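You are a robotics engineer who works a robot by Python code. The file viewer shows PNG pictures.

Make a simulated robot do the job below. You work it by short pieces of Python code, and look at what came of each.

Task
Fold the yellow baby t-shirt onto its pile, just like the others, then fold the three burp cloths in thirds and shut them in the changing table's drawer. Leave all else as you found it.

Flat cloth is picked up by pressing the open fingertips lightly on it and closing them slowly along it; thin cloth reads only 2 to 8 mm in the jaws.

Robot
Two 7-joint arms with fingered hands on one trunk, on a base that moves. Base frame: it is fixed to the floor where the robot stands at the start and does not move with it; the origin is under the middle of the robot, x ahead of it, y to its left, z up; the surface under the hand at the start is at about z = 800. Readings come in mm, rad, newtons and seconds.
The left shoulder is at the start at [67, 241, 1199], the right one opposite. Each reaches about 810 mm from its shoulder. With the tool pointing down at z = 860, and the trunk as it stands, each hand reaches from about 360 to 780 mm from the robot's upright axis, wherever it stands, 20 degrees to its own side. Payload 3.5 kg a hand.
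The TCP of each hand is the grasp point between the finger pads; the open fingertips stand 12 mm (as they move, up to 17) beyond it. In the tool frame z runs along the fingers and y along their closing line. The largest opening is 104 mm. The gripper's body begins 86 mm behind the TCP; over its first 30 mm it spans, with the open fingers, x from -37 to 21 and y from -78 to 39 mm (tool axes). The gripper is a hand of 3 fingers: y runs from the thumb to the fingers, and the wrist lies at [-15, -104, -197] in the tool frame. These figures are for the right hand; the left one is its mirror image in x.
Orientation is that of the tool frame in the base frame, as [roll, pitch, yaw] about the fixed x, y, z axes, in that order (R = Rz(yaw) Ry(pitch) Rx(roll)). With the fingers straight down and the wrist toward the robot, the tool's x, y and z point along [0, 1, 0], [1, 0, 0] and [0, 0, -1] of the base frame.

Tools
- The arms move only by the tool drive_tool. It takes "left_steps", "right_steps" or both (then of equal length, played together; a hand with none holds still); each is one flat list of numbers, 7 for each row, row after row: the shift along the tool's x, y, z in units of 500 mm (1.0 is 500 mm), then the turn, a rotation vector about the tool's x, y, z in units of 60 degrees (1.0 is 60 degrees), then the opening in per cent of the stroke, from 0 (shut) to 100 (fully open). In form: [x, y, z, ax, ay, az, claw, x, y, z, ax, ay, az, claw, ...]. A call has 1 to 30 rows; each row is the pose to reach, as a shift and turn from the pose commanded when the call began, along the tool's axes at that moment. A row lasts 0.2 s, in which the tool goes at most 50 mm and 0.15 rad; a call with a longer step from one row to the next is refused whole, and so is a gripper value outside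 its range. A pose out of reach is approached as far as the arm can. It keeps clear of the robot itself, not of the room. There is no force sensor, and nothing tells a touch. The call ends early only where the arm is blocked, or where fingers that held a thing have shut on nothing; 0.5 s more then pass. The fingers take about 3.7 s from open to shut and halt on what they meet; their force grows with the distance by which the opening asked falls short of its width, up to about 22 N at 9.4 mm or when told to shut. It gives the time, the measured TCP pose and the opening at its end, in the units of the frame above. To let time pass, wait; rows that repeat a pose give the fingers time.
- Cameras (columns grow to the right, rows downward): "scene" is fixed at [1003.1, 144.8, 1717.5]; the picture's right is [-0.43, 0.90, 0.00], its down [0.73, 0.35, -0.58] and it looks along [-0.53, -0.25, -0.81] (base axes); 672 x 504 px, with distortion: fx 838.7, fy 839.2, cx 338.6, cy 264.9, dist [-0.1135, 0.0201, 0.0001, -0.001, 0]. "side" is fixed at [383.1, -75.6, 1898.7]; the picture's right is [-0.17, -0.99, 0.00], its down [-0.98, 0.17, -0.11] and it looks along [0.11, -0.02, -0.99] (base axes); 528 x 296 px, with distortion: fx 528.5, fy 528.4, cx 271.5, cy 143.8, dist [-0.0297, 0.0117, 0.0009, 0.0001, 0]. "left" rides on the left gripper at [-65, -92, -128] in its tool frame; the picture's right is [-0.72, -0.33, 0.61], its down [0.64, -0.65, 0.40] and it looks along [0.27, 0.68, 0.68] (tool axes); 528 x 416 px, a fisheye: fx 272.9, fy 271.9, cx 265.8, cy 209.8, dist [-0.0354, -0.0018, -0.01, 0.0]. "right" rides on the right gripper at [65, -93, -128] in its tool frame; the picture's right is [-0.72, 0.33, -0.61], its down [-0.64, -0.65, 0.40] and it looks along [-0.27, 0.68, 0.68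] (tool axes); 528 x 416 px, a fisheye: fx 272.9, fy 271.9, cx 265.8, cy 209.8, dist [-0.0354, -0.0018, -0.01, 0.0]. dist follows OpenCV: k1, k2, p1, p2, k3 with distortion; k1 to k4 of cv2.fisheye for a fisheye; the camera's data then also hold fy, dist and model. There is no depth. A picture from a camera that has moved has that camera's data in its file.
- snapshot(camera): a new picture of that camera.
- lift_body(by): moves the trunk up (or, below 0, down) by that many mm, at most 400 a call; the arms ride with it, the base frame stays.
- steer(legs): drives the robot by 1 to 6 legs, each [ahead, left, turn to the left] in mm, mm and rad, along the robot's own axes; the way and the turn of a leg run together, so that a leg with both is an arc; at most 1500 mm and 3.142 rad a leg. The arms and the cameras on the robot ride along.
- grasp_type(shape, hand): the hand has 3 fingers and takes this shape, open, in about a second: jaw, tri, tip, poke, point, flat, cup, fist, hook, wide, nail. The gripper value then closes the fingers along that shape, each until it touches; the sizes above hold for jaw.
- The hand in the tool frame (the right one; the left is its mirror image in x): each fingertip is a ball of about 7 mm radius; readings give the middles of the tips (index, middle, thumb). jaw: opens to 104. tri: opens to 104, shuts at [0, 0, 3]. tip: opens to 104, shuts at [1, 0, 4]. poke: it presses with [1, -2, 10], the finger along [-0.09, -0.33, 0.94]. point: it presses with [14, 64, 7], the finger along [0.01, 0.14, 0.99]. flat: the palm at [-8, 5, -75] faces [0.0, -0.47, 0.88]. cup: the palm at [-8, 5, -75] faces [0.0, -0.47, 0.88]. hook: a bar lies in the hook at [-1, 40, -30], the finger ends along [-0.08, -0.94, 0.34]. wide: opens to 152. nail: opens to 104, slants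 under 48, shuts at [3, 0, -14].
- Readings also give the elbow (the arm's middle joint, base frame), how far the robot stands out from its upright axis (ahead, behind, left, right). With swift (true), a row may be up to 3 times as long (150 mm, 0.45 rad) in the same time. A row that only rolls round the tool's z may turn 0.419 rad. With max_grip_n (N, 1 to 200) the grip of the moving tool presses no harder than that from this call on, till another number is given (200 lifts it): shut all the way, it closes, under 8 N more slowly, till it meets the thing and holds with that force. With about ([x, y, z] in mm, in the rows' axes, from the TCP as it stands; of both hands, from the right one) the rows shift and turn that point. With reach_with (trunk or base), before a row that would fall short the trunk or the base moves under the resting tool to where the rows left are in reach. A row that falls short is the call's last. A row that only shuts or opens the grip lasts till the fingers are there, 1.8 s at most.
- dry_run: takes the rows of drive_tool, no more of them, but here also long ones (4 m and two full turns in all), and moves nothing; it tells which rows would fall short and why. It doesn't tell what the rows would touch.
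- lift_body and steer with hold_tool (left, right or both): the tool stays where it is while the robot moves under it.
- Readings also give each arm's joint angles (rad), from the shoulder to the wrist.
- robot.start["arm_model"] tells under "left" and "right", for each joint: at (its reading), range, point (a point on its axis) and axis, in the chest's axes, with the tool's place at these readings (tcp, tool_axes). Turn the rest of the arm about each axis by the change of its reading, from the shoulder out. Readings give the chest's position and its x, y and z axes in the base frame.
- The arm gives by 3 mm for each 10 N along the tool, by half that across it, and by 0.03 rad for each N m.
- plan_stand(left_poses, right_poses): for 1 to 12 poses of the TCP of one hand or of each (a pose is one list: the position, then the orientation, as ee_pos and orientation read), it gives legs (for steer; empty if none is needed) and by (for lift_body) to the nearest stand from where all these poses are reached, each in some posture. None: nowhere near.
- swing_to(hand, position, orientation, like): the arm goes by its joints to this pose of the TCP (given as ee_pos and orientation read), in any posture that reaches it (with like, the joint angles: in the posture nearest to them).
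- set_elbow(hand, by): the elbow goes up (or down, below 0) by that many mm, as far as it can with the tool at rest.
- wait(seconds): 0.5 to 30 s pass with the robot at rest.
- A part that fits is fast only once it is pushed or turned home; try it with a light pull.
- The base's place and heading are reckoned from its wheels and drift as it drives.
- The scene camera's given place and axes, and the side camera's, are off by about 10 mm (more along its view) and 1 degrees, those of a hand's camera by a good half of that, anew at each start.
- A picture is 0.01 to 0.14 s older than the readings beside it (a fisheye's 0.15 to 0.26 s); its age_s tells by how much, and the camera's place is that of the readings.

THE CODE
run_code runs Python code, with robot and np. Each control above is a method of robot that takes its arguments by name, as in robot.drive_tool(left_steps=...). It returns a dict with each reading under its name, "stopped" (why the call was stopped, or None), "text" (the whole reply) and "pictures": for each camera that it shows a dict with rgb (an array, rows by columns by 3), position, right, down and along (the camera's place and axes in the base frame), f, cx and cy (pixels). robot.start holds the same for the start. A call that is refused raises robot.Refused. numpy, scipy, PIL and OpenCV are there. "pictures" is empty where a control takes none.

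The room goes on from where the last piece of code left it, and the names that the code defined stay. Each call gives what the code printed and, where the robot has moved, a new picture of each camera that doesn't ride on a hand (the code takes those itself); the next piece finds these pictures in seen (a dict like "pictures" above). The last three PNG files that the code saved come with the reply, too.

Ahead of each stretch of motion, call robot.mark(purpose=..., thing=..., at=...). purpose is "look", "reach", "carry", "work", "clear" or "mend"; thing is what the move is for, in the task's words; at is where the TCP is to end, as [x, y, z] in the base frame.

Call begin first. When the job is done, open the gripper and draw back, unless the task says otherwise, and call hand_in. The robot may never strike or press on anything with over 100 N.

Request:
begin()

```text
The code runs in /workdir/runs/start0.
time_s: 0.0
left_ee_pos: [401.1, 84.0, 922.1]
left_orientation: [3.142, 0.0, 1.571]
left_opening: 103.7
left_shape: jaw
left_fingertips: [[-7.2, 57.4, 3.2], [11.1, 58.6, 4.1], [-0.5, -58.4, 1.9]]
left_joint angles: [0.318, -0.063, -0.564, 2.335, -0.312, -1.95, 0.377]
left_elbow: [146.0, 206.0, 909.0]
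right_ee_pos: [407.7, -238.4, 963.8]
right_orientation: [-3.142, 0.0, 1.571]
right_opening: 103.5
right_shape: jaw
right_fingertips: [[6.5, 58.4, 2.3], [-10.7, 59.3, 4.1], [0.0, -58.9, 2.8]]
right_joint angles: [0.408, 0.454, -0.148, 2.494, 0.396, -2.002, 0.492]
right_elbow: [169.0, -369.0, 944.0]
trunk travel left (down, up): [-296.0, 458.0]
robot x, y, heading: [1.8, -1.0, -0.004]
stands out: [480.0, 240.0, 300.0, 430.0]
chest position: [47.1, -0.0, 1201.8]
chest axes: [[0.9914, 0.0, -0.1307], [0.0, 1.0, 0.0], [0.1307, 0.0, 0.9914]]
at 0 s; pictures: scene, side
```

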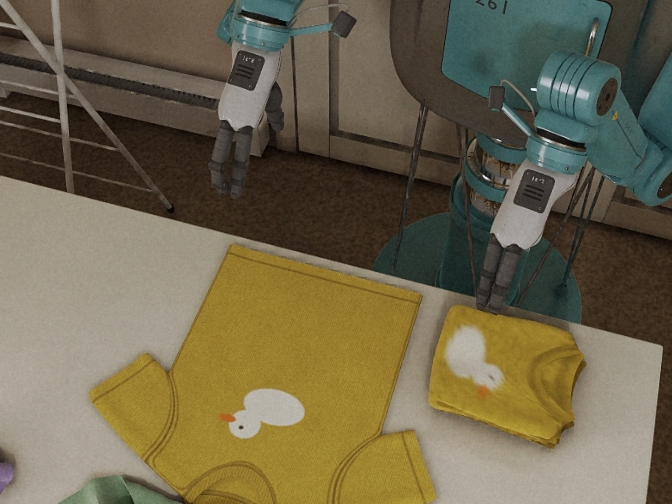

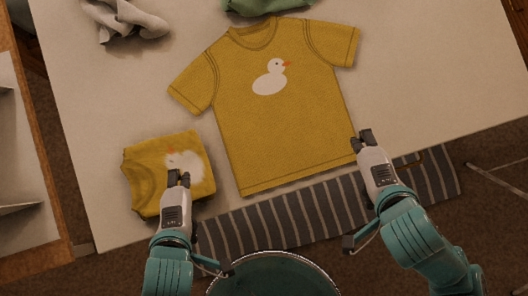

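```python
from PIL import Image
import cv2, json
print(robot.start.keys())
print(robot.start['text'])
P={}
for c in ['scene','side','left','right']:
    r=robot.snapshot(camera=c)
    P[c]=r['pictures'][c]
    print(c,{k:(v if k!='rgb' else v.shape) for k,v in P[c].items()})
def save(img,name,s=2):
    im=Image.fromarray(img); im=im.resize((int(im.width*s),int(im.height*s)),Image.LANCZOS); im.save(name)
save(P['side']['rgb'],'side.png',3)
save(P['left']['rgb'],'left.png',2)
save(P['right']['rgb'],'right.png',2)
print(robot.start['arm_model'])
```

```text
dict_keys(['stopped', 'text', 'time_s', 'left_ee_pos', 'left_orientation', 'left_opening', 'left_shape', 'left_fingertips', 'left_joint angles', 'left_elbow', 'right_ee_pos', 'right_orientation', 'right_opening', 'right_shape', 'right_fingertips', 'right_joint angles', 'right_elbow', 'trunk travel left (down, up)', 'robot x, y, heading', 'stands out', 'chest position', 'chest axes', 'pictures', 'arm_model'])
time_s: 0.0
left_ee_pos: [401.1, 84.0, 922.1]
left_orientation: [3.142, 0.0, 1.571]
left_opening: 103.7
left_shape: jaw
left_fingertips: [[-7.2, 57.4, 3.2], [11.1, 58.6, 4.1], [-0.5, -58.4, 1.9]]
left_joint angles: [0.318, -0.063, -0.564, 2.335, -0.312, -1.95, 0.377]
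left_elbow: [146.0, 206.0, 909.0]
right_ee_pos: [407.7, -238.4, 963.8]
right_orientation: [-3.142, 0.0, 1.571]
right_opening: 103.5
right_shape: jaw
right_fingertips: [[6.5, 58.4, 2.3], [-10.7, 59.3, 4.1], [0.0, -58.9, 2.8]]
right_joint angles: [0.408, 0.454, -0.148, 2.494, 0.396, -2.002, 0.492]
right_elbow: [169.0, -369.0, 944.0]
trunk travel left (down, up): [-296.0, 458.0]
robot x, y, heading: [1.8, -1.0, -0.004]
stands out: [480.0, 240.0, 300.0, 430.0]
chest position: [47.1, -0.0, 1201.8]
chest axes: [[0.9914, 0.0, -0.1307], [0.0, 1.0, 0.0], [0.1307, 0.0, 0.9914]]
scene {'position': array([1003.1,  144.8, 1717.5]), 'right': array([-0.4304,  0.9026,  0.    ]), 'down': array([ 0.7337,  0.3499, -0.5824]), 'along': array([-0.5257, -0.2507, -0.8129]), 'f': 838.7, 'cx': 338.6, 'cy': 264.9, 'fy': 839.2, 'dist': array([-1.135e-01,  2.010e-02,  1.000e-04, -1.000e-03,  0.000e+00]), 'model': 'radial', 'age_s': 0.063, 'rgb': (504, 672, 3)}
side {'position': array([ 383.1,  -75.6, 1898.7]), 'right': array([-0.1713, -0.9852,  0.    ]), 'down': array([-0.9794,  0.1703, -0.1086]), 'along': array([ 0.107 , -0.0186, -0.9941]), 'f': 528.5, 'cx': 271.5, 'cy': 143.8, 'fy': 528.4, 'dist': array([-0.0297,  0.0117,  0.0009,  0.0001,  0.    ]), 'model': 'radial', 'age_s': 0.109, 'rgb': (296, 528, 3)}
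left {'position': array([ 308.2,   19.1, 1049.8]), 'right': array([-0.3248, -0.7203, -0.6129]), 'down': array([-0.6531,  0.6396, -0.4055]), 'along': array([ 0.6841,  0.2686, -0.6781]), 'f': 272.9, 'cx': 265.8, 'cy': 209.8, 'fy': 271.9, 'dist': array([-0.0354, -0.0018, -0.01  ,  0.    ]), 'model': 'fisheye', 'age_s': 0.194, 'rgb': (416, 528, 3)}
right {'position': array([ 314.5, -174.3, 1092.5]), 'right': array([ 0.3266, -0.7183,  0.6143]), 'down': array([-0.652 , -0.6418, -0.4036]), 'along': array([ 0.6842, -0.2688, -0.678 ]), 'f': 272.9, 'cx': 265.8, 'cy': 209.8, 'fy': 271.9, 'dist': array([-0.0354, -0.0018, -0.01  ,  0.    ]), 'model': 'fisheye', 'age_s': 0.245, 'rgb': (416, 528, 3)}
{'left': {'at': [0.318, -0.06318, -0.56444, 2.33438, -0.31224, -1.95023, 0.37734], 'range': [[-1.15192, 2.96706], [-0.40143, 2.56563], [-2.56563, 2.56563], [0.03491, 2.51327], [-2.86234, 2.86234], [-2.00713, 2.00713], [-3.00197, 3.00197]], 'point': [[20.0, 173.5, 0.0], [20.0, 240.5, 0.0], [48.2, 234.8, -85.8], [136.8, 206.2, -277.4], [190.8, 163.8, -213.7], [258.2, 99.0, -49.1], [296.8, 99.0, -88.3]], 'axis': [[0.0, -1.0, 0.0], [0.9499, 0.0, 0.3126], [-0.312, 0.0631, 0.948], [-0.5248, -0.8432, -0.1166], [-0.3563, 0.3421, -0.8695], [-0.262, -0.9298, -0.2584], [-0.7011, -0.0006, 0.713]], 'slides': [False, False, False, False, False, False, False], 'tcp': [387.6, 84.0, -231.0], 'tool_axes': [[-0.0007, 1.0, 0.0001], [0.9914, 0.0007, 0.1308], [0.1308, 0.0002, -0.9914]]}, 'right': {'at': [0.40788, 0.45344, -0.14905, 2.49477, 0.39671, -2.00172, 0.49288], 'range': [[-1.15192, 2.96706], [-0.40143, 2.56563], [-2.56563, 2.56563], [0.03491, 2.51327], [-2.86234, 2.86234], [-2.00713, 2.00713], [-3.00197, 3.00197]], 'point': [[20.0, -173.5, 0.0], [20.0, -240.5, 0.0], [52.3, -280.2, -74.7], [154.4, -368.8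, -239.3], [206.7, -335.0, -169.5], [259.4, -253.6, -6.9], [297.9, -253.6, -46.1]], 'axis': [[0.0, -1.0, 0.0], [-0.9179, 0.0, -0.3967], [0.3566, -0.438, -0.8252], [-0.0355, -0.889, 0.4565], [0.278, 0.43, 0.859], [0.3382, -0.8808, 0.3315], [0.7008, 0.0006, -0.7134]], 'slides': [False, False, False, False, False, False, False], 'tcp': [388.6, -238.4, -188.8], 'tool_axes': [[-0.0007, 1.0, 0.0001], [0.9915, 0.0007, 0.1304], [0.1304, 0.0002, -0.9915]]}}
at 0 s; pictures: side.png, left.png, right.png
```

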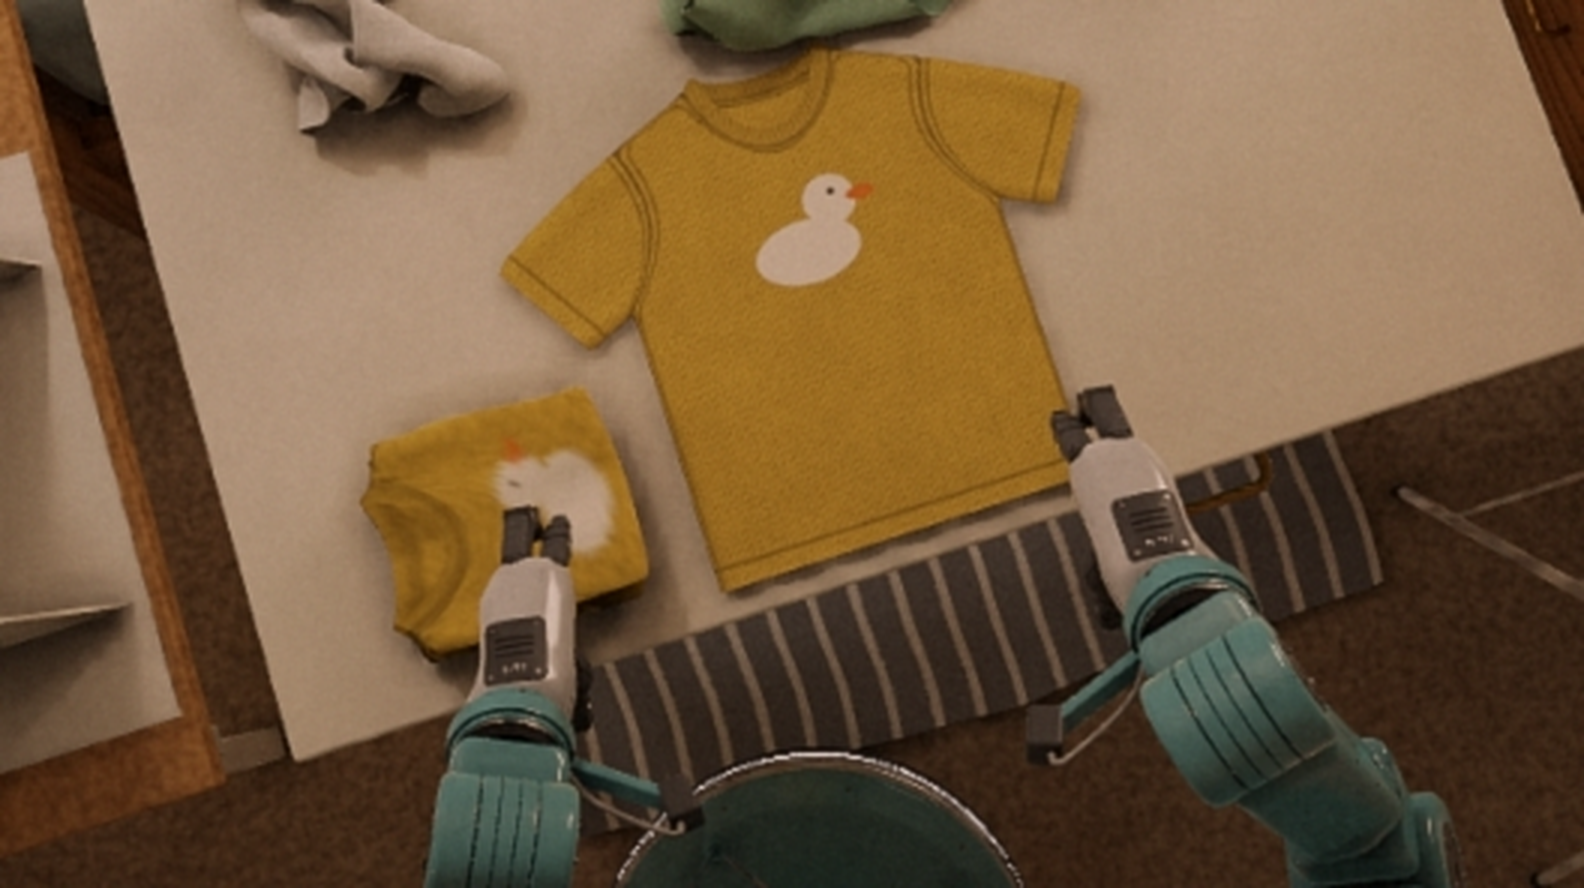

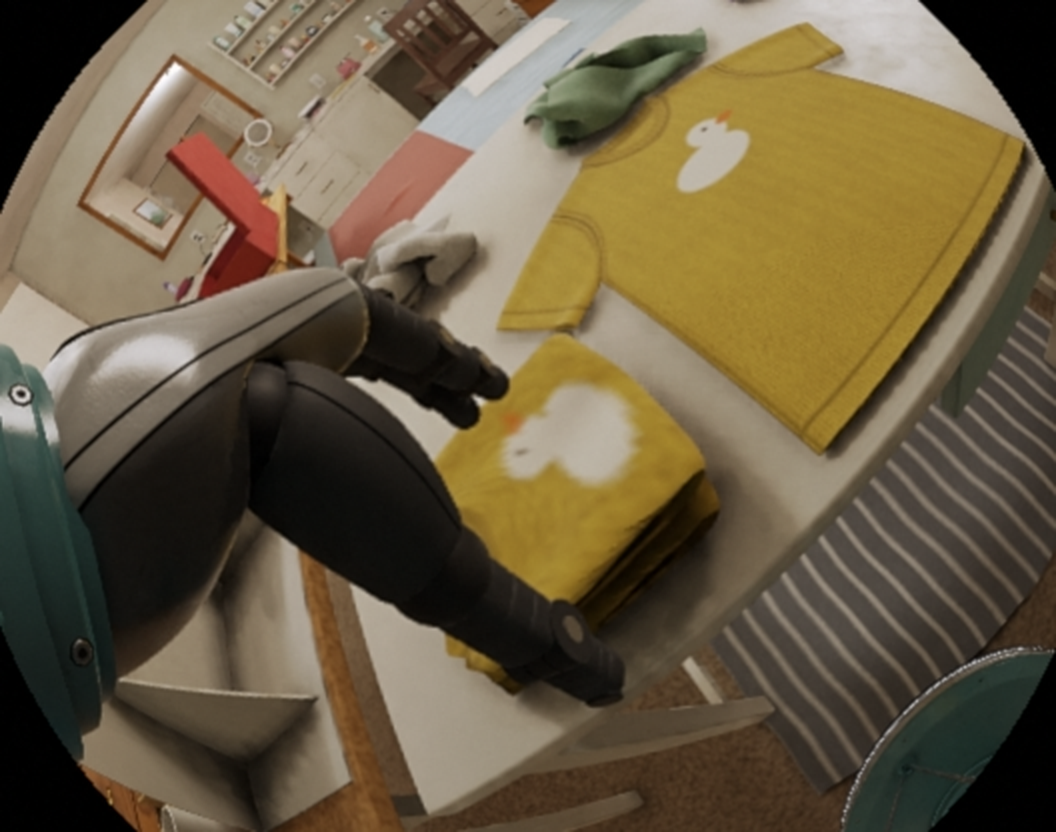

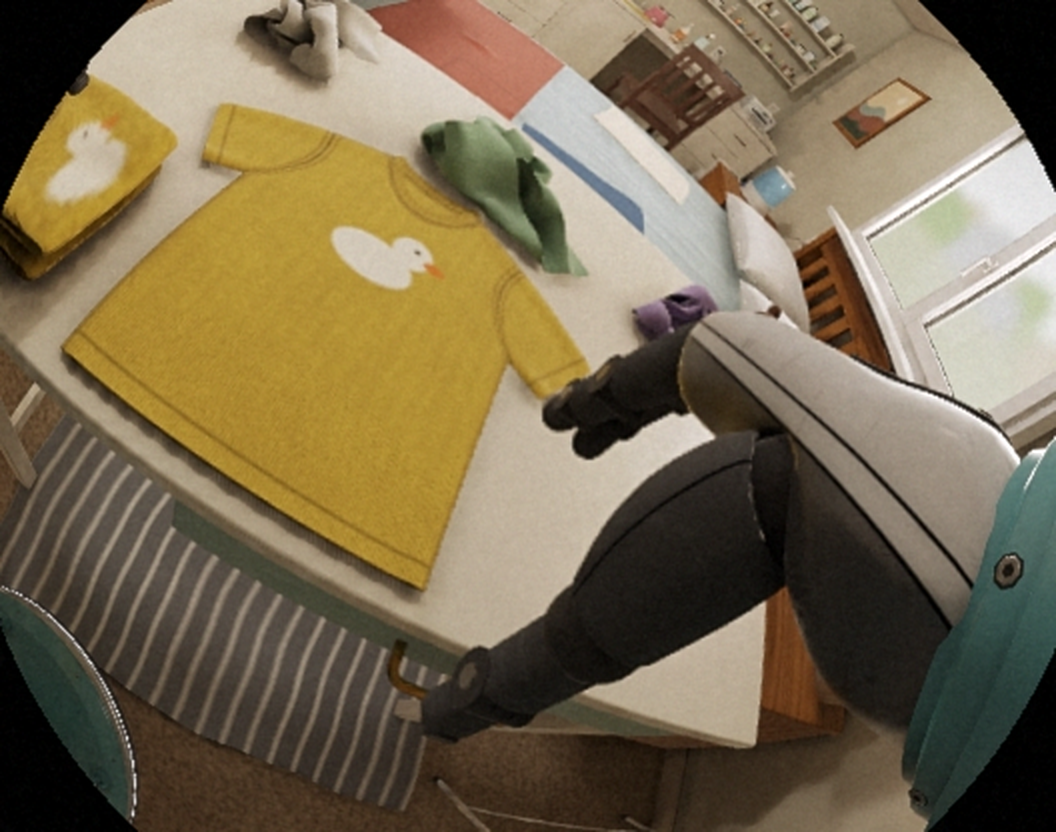

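```python
def proj(c,X):
    X=np.asarray(X,float); sh=X.shape[:-1]; X=X.reshape(-1,3)
    R=np.array([c['right'],c['down'],c['along']]); d=(X-c['position'])@R.T
    k=c['dist']
    if c['model']=='fisheye':
        r=np.hypot(d[:,0],d[:,1]); th=np.arctan2(r,d[:,2])
        thd=th*(1+k[0]*th**2+k[1]*th**4+k[2]*th**6+k[3]*th**8)
        s=thd/np.maximum(r,1e-9); x=d[:,0]*s; y=d[:,1]*s
        bad=th>1.35
    else:
        x=d[:,0]/d[:,2]; y=d[:,1]/d[:,2]; r2=x*x+y*y
        bad=(d[:,2]<=0)|(r2>0.8)
        rad=1+k[0]*r2+k[1]*r2**2+k[4]*r2**3
        x,y=x*rad+2*k[2]*x*y+k[3]*(r2+2*x*x), y*rad+k[2]*(r2+2*y*y)+2*k[3]*x*y
    u=c['f']*x+c['cx']; v=c['fy']*y+c['cy']
    u[bad]=-1e4; v[bad]=-1e4
    return np.stack([u,v],-1).reshape(sh+(2,))
def ray(c,uv):
    K=np.array([[c['f'],0,c['cx']],[0,c['fy'],c['cy']],[0,0,1]])
    p=np.array(uv,float).reshape(-1,1,2)
    if c['model']=='fisheye': n=cv2.fisheye.undistortPoints(p,K,np.array(c['dist'],float))
    else: n=cv2.undistortPoints(p,K,np.array(c['dist'],float))
    n=n.reshape(-1,2); R=np.array([c['right'],c['down'],c['along']])
    d=np.c_[n,np.ones(len(n))]@R
    return d/np.linalg.norm(d,axis=1,keepdims=True)
def onz(c,uv,z=800):
    d=ray(c,uv); t=(z-c['position'][2])/d[:,2]
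    return c['position']+d*t[:,None]
def tri(obs):
    A=np.zeros((3,3)); b=np.zeros(3)
    for c,uv in obs:
        d=ray(c,uv)[0]; M=np.eye(3)-np.outer(d,d); A+=M; b+=M@c['position']
    X=np.linalg.solve(A,b)
    return X,[np.round(proj(c,X)-uv,1).tolist() for c,uv in obs]
def ortho(c,z=800,xr=(250,1000),yr=(-850,400),s=1.2,grid=50):
    # up = +x, left = +y
    H=int((xr[1]-xr[0])*s); W=int((yr[1]-yr[0])*s)
    xs=xr[1]-(np.arange(H))/s; ys=yr[1]-(np.arange(W))/s
    X=np.stack([np.repeat(xs[:,None],W,1),np.repeat(ys[None],H,0),np.full((H,W),z)],-1)
    uv=proj(c,X).astype(np.float32)
    im=cv2.remap(c['rgb'],uv[...,0],uv[...,1],cv2.INTER_CUBIC).copy()
    if grid:
        ov=im.copy()
        for x in range(int(np.ceil(xr[0]/grid)*grid),int(xr[1])+1,grid):
            r=int(round((xr[1]-x)*s)); cv2.line(ov,(0,r),(W,r),(0,255,255),1)
        for y in range(int(np.ceil(yr[0]/grid)*grid),int(yr[1])+1,grid):
            r=int(round((yr[1]-y)*s)); cv2.line(ov,(r,0),(r,H),(0,255,255),1)
        im=cv2.addWeighted(ov,0.25,im,0.75,0)
        for x in range(int(np.ceil(xr[0]/grid)*grid),int(xr[1])+1,grid):
            r=int(round((xr[1]-x)*s)); cv2.putText(im,str(x),(2,r-2),0,0.4,(255,0,0),1)
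        for y in range(int(np.ceil(yr[0]/grid)*grid),int(yr[1])+1,grid):
            r=int(round((yr[1]-y)*s)); cv2.putText(im,str(y),(r+2,12),0,0.4,(255,0,0),1)
    return im
P0=dict(P)
for c in ['scene','side','right']:
    Image.fromarray(ortho(P[c])).save('o_%s.png'%c)
```

```text
at 0 s; pictures: o_scene.png, o_side.png, o_right.png
```

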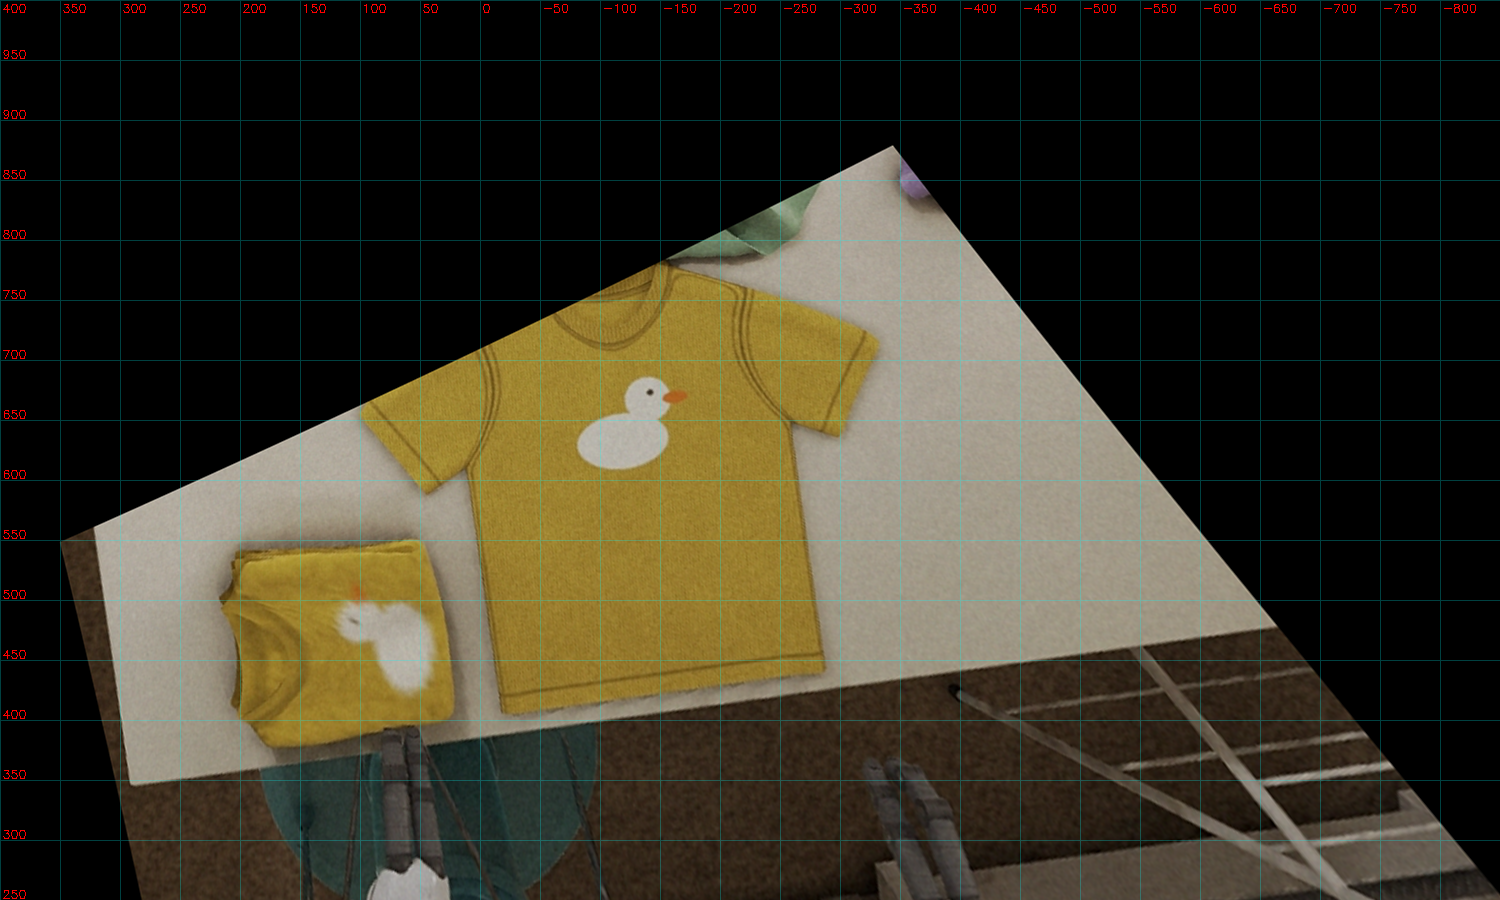

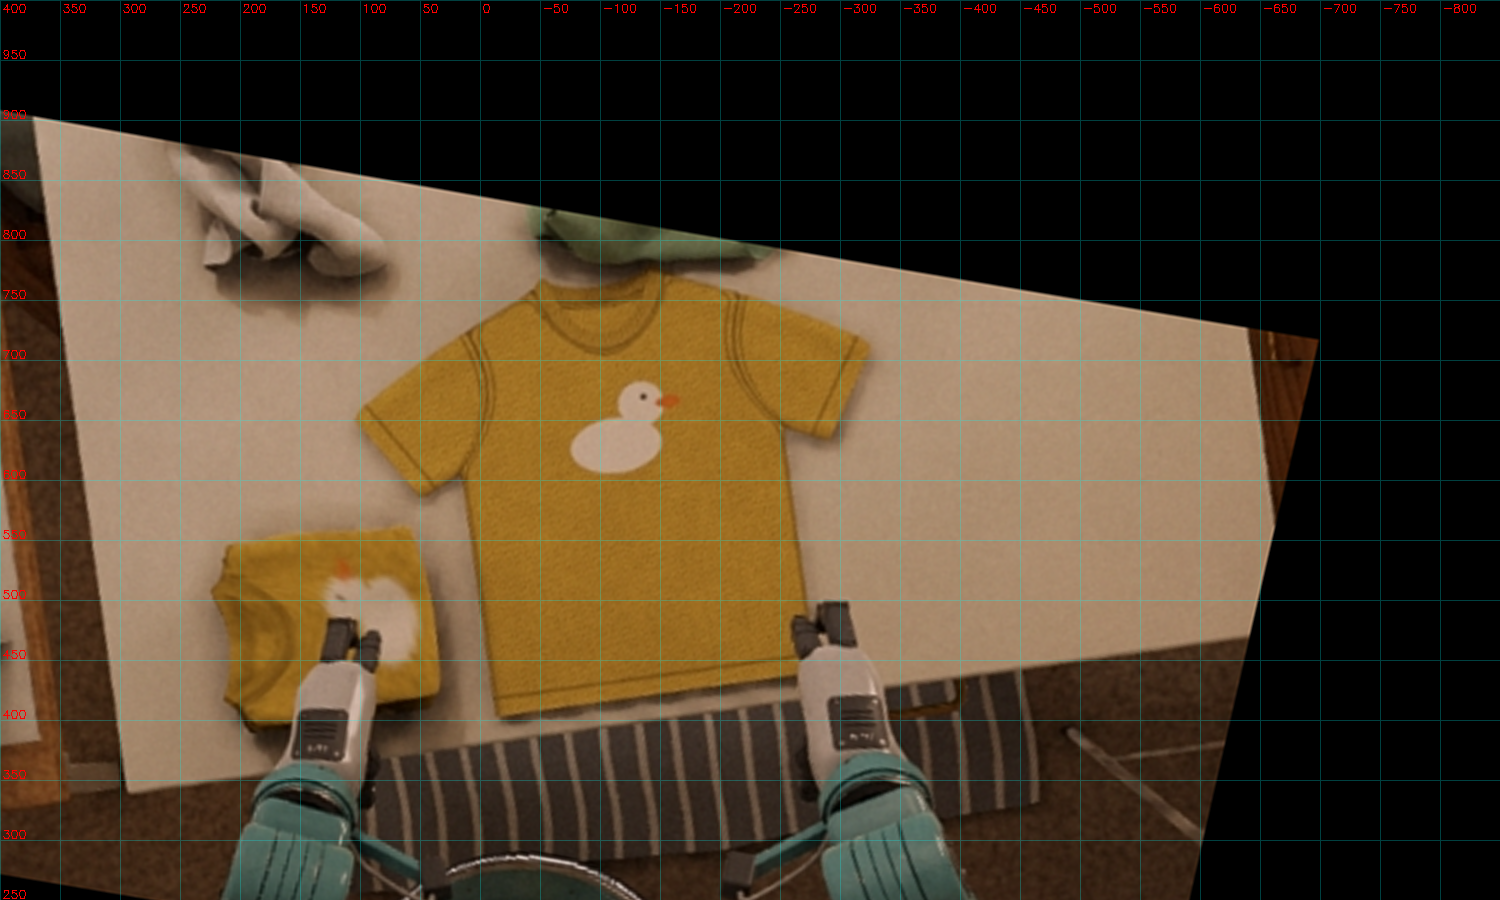

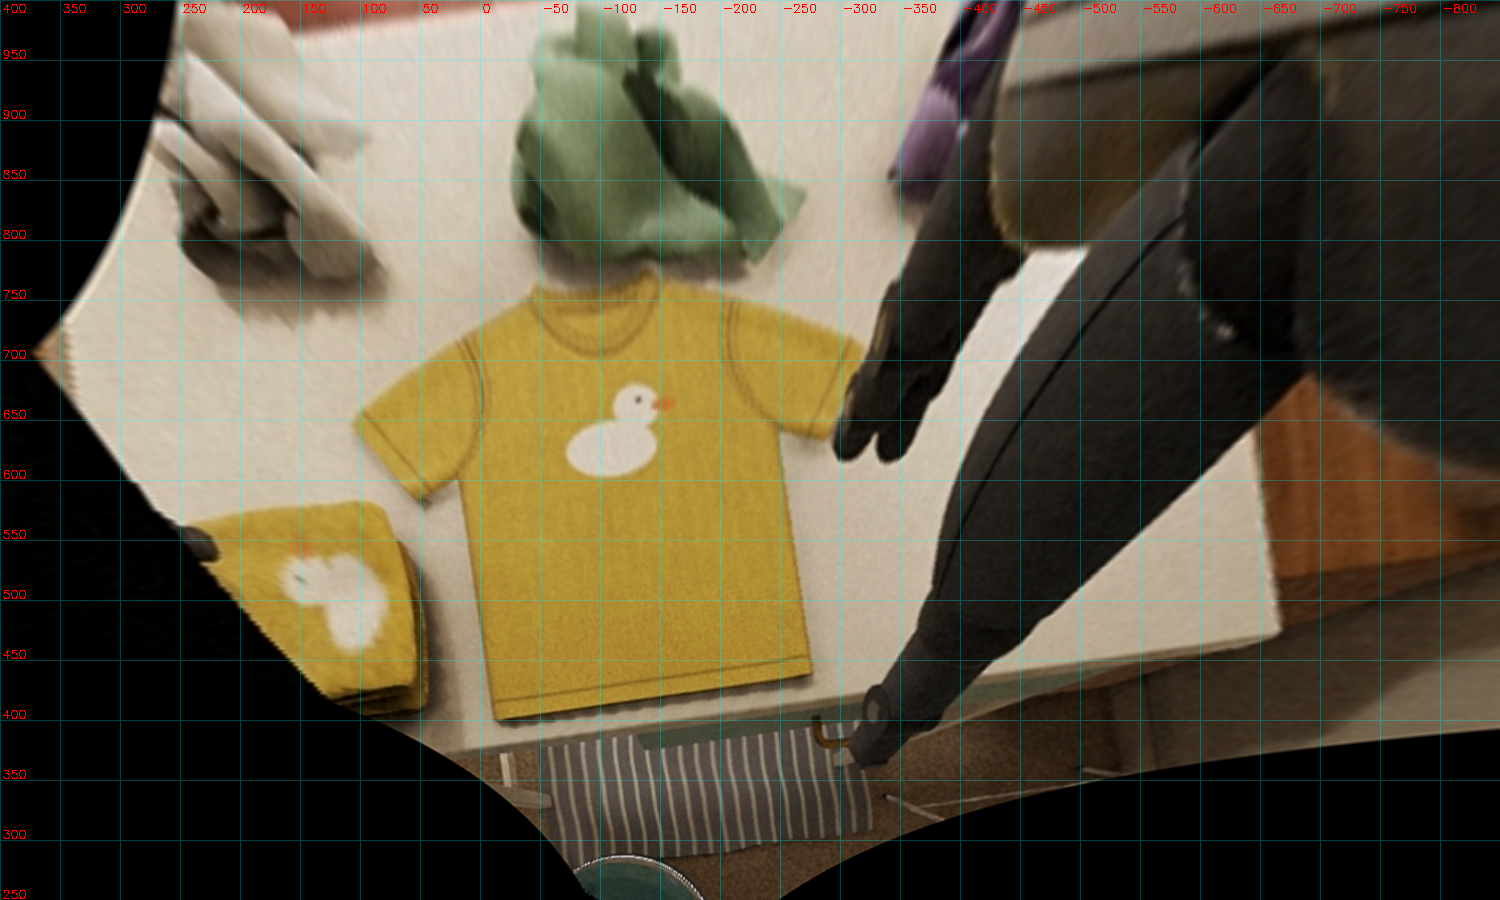

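```python
def crop(img,box,name,s=4):
    im=Image.fromarray(img).crop(box); im=im.resize((int(im.width*s),int(im.height*s)),Image.BICUBIC); im.save(name)
crop(P['scene']['rgb'],(400,280,620,470),'a.png',6)
crop(P['left']['rgb'],(200,150,380,360),'b.png',6)
crop(P['right']['rgb'],(0,10,130,160),'c.png',7)
```

```text
at 0 s; pictures: a.png, b.png, c.png
```

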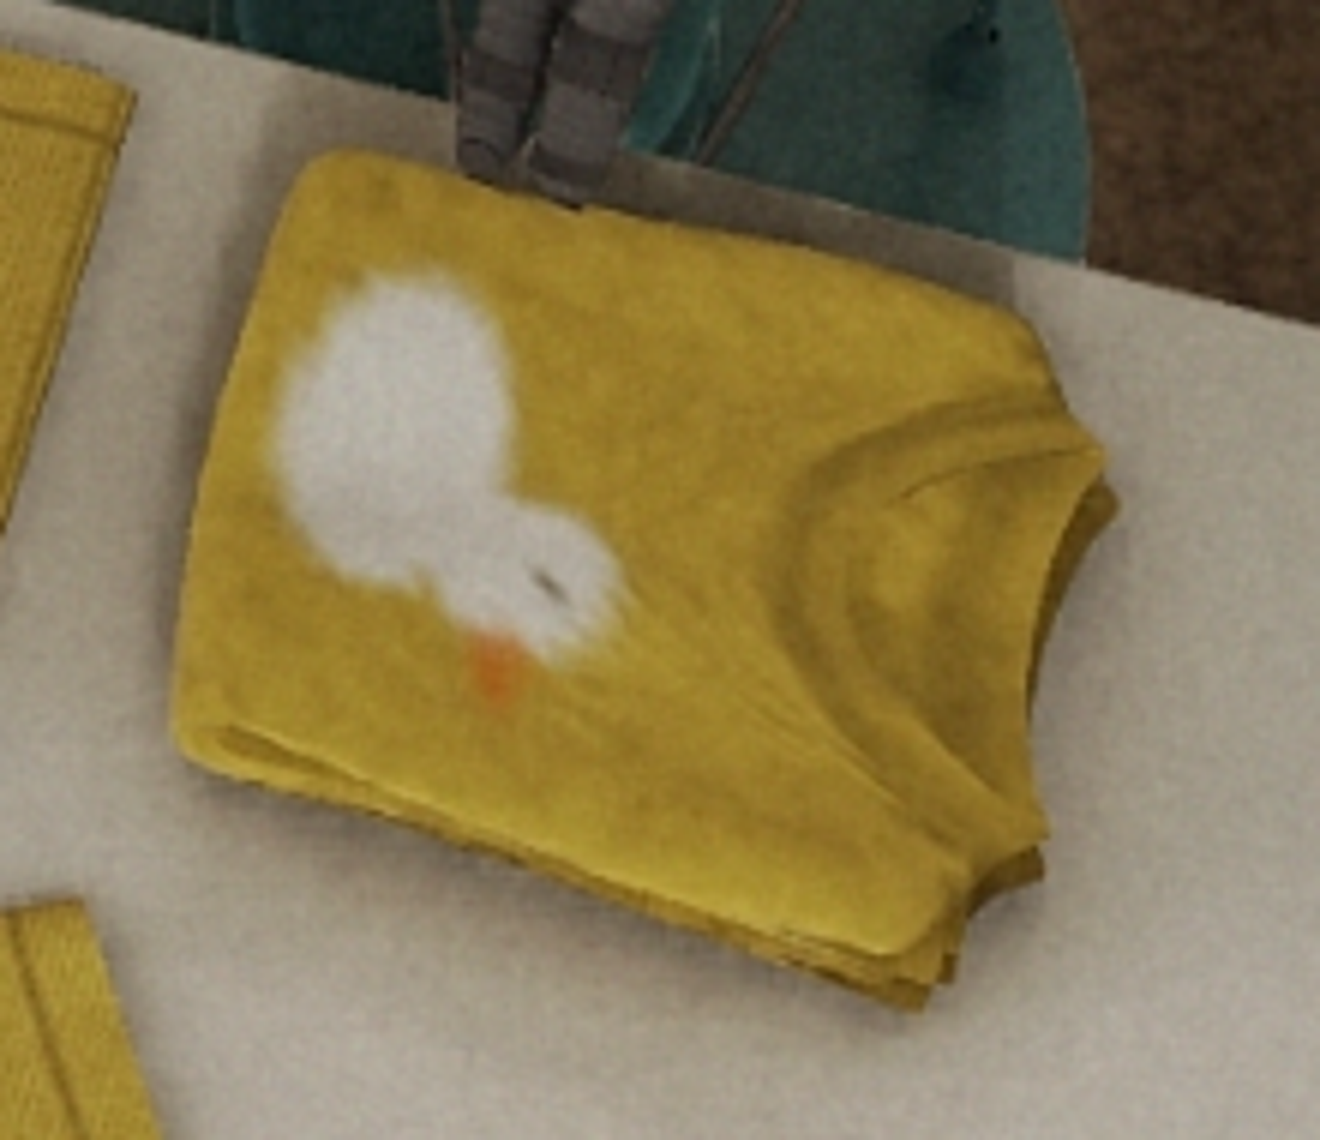

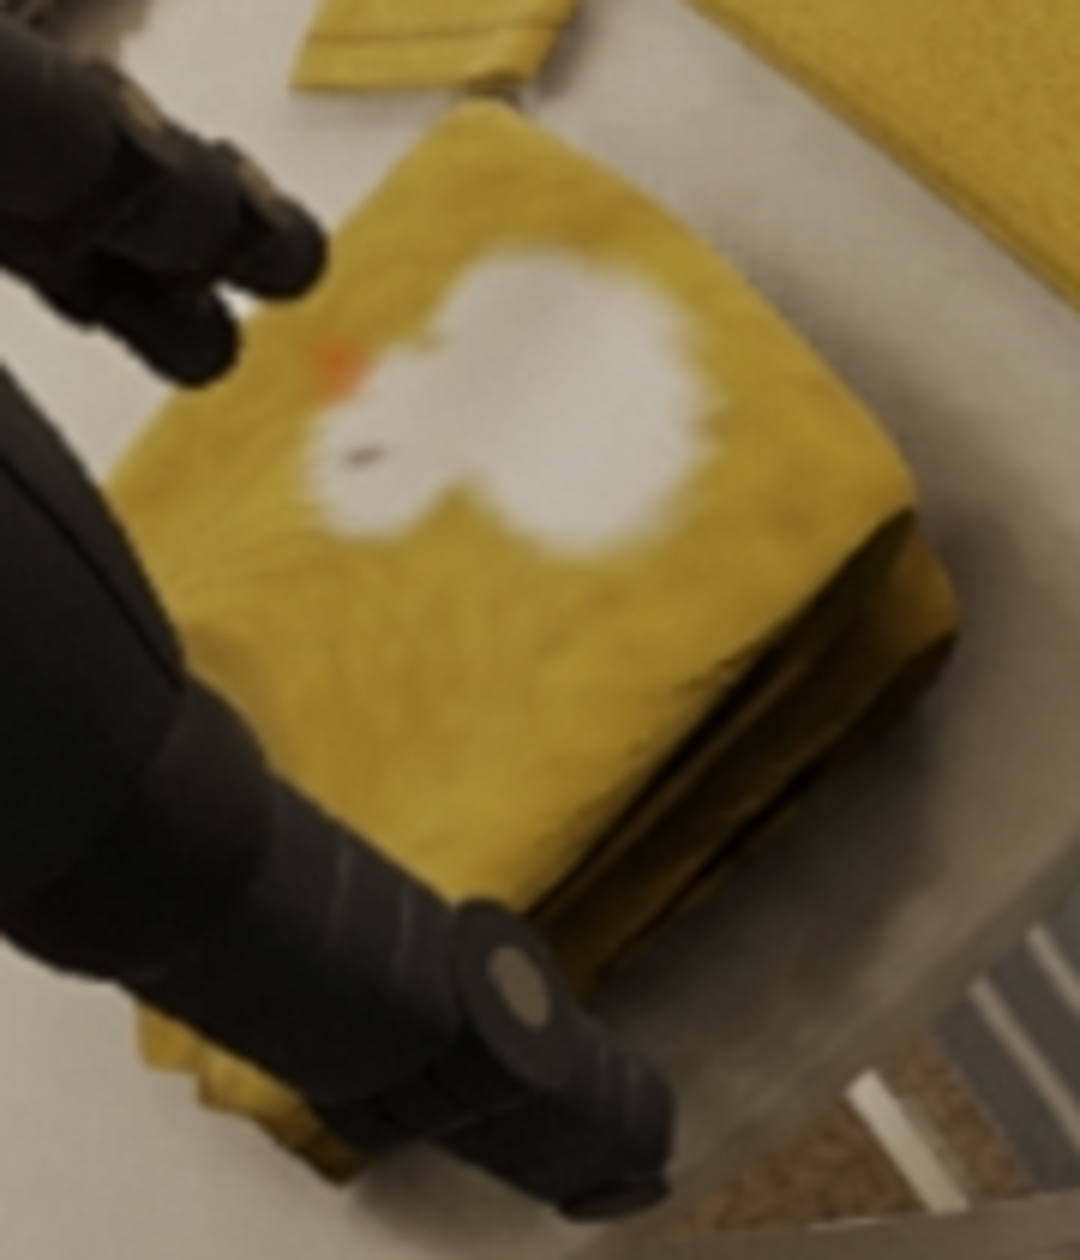

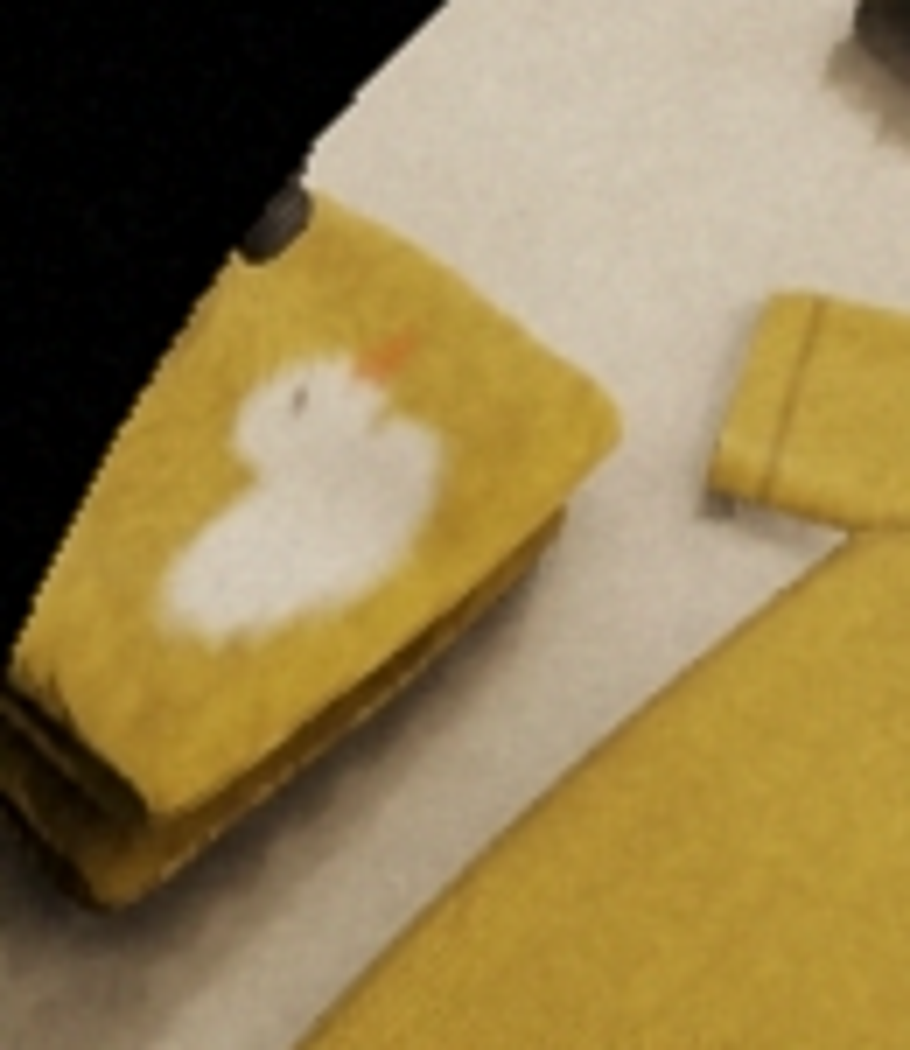

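```python
def gcrop(img,box,name=None,s=4,g=10):
    im=Image.fromarray(img).crop(box); im=np.array(im.resize((int(im.width*s),int(im.height*s)),Image.BICUBIC))
    ov=im.copy()
    for x in range(int(np.ceil(box[0]/g)*g),box[2],g):
        c=int((x-box[0]+0.5)*s); cv2.line(ov,(c,0),(c,im.shape[0]),(0,255,255),1)
    for y in range(int(np.ceil(box[1]/g)*g),box[3],g):
        c=int((y-box[1]+0.5)*s); cv2.line(ov,(0,c),(im.shape[1],c),(0,255,255),1)
    im=cv2.addWeighted(ov,0.18,im,0.82,0)
    for x in range(int(np.ceil(box[0]/g)*g),box[2],g):
        if (x//g)%2==0: cv2.putText(im,str(x),(int((x-box[0]+0.5)*s)+1,12),0,0.4,(255,0,0),1)
    for y in range(int(np.ceil(box[1]/g)*g),box[3],g):
        if (y//g)%2==0: cv2.putText(im,str(y),(1,int((y-box[1]+0.5)*s)-1),0,0.4,(255,0,0),1)
    if name: Image.fromarray(im).save(name)
    return im
Image.fromarray(ortho(P['left'])).save('o_left.png')
save(P['scene']['rgb'],'scene.png',2)
```

```text
at 0 s; pictures: o_left.png, scene.png
```

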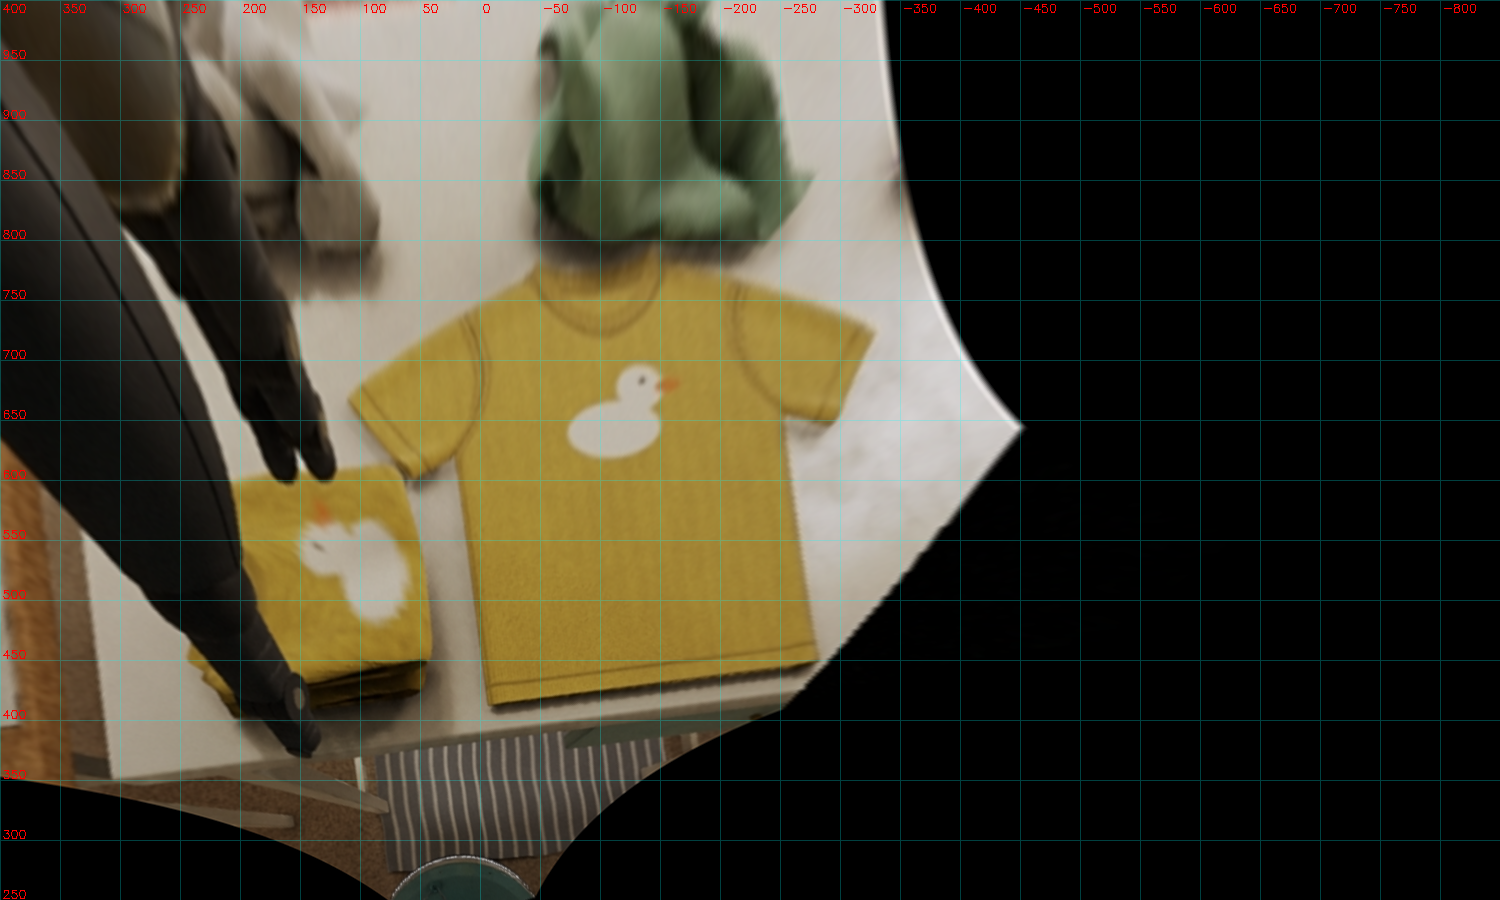

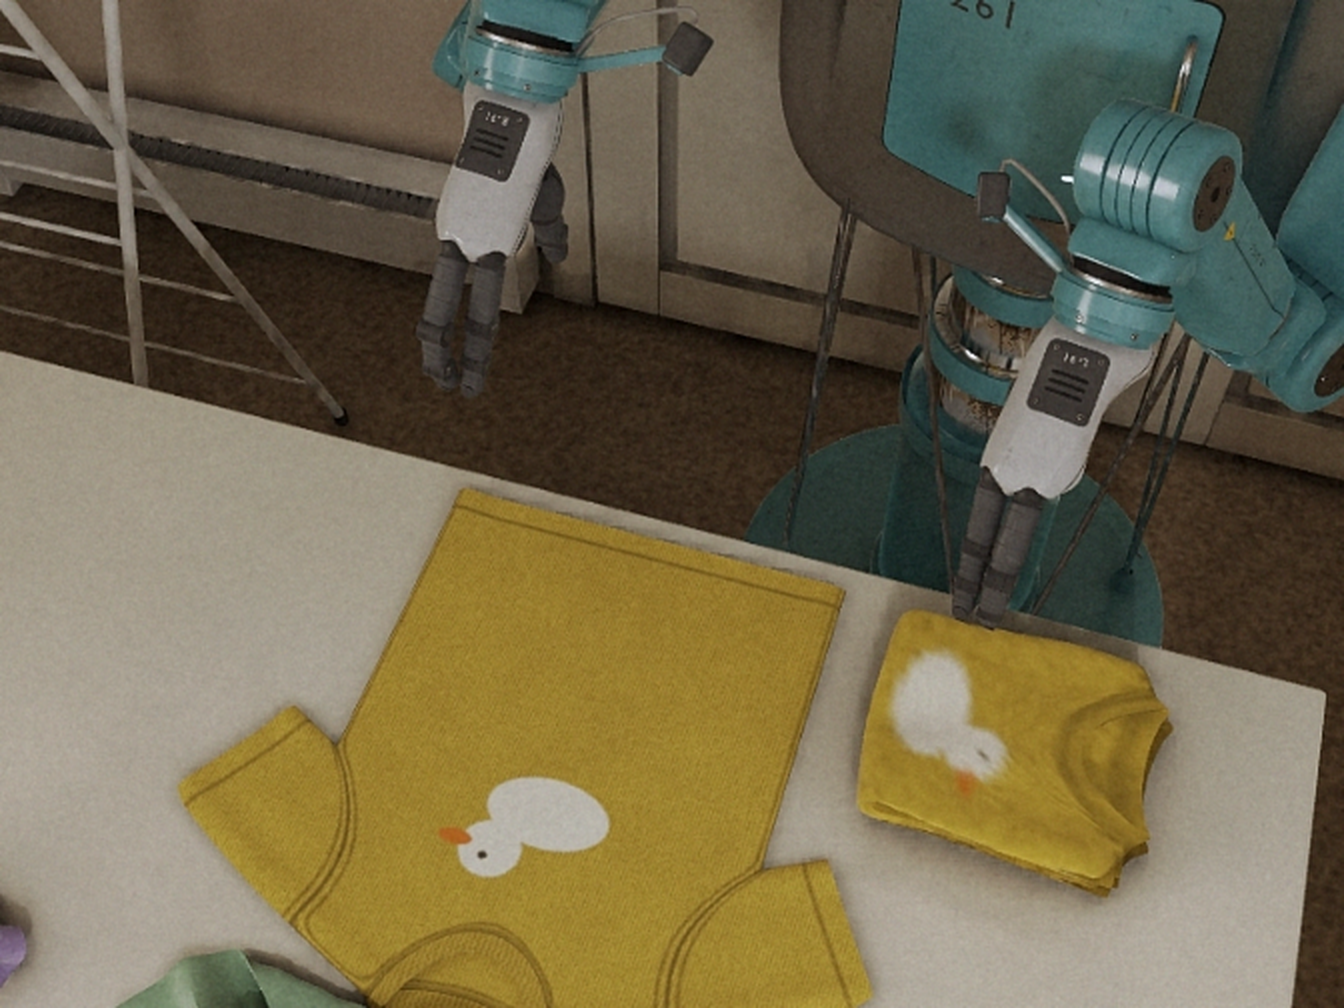

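```python
from scipy.spatial.transform import Rotation as Rot
from scipy.optimize import least_squares
S=robot.start
def pose(r,h):
    return np.array(r[h+'_ee_pos'],float), Rot.from_euler('xyz',r[h+'_orientation']).as_matrix()
def tips(r,h):
    p,R=pose(r,h); return p+np.array(r[h+'_fingertips'])@R.T
ims=[]
for cn,hs in [('scene',['left','right']),('side',['left','right']),('left',['left']),('right',['right'])]:
    for h in hs:
        uv=proj(P[cn],tips(S,h)); print(cn,h,np.round(uv,1).tolist())
        c=uv[:2].mean(0); box=(int(c[0])-30,int(c[1])-30,int(c[0])+30,int(c[1])+30)
        im=gcrop(P[cn]['rgb'],box,None,8,10)
        for u in uv:
            cv2.circle(im,(int((u[0]-box[0]+.5)*8),int((u[1]-box[1]+.5)*8)),3,(255,0,0),-1)
        ims.append(im)
Image.fromarray(np.vstack([np.hstack(ims[:3]),np.hstack(ims[3:])])).save('a.png')
```

```text
scene left [[490.3, 301.5], [504.9, 308.5], [527.3, 230.5]]
scene right [[246.7, 192.6], [233.8, 189.4], [287.6, 127.3]]
side left [[183.6, 175.4], [173.8, 176.4], [189.6, 238.3]]
side right [[349.7, 140.4], [358.9, 138.4], [365.7, 204.8]]
left left [[252.5, 199.1], [236.3, 213.8], [307.3, 344.7]]
right right [[279.4, 198.0], [293.6, 212.5], [221.5, 344.7]]
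at 0 s; pictures: a.png
```

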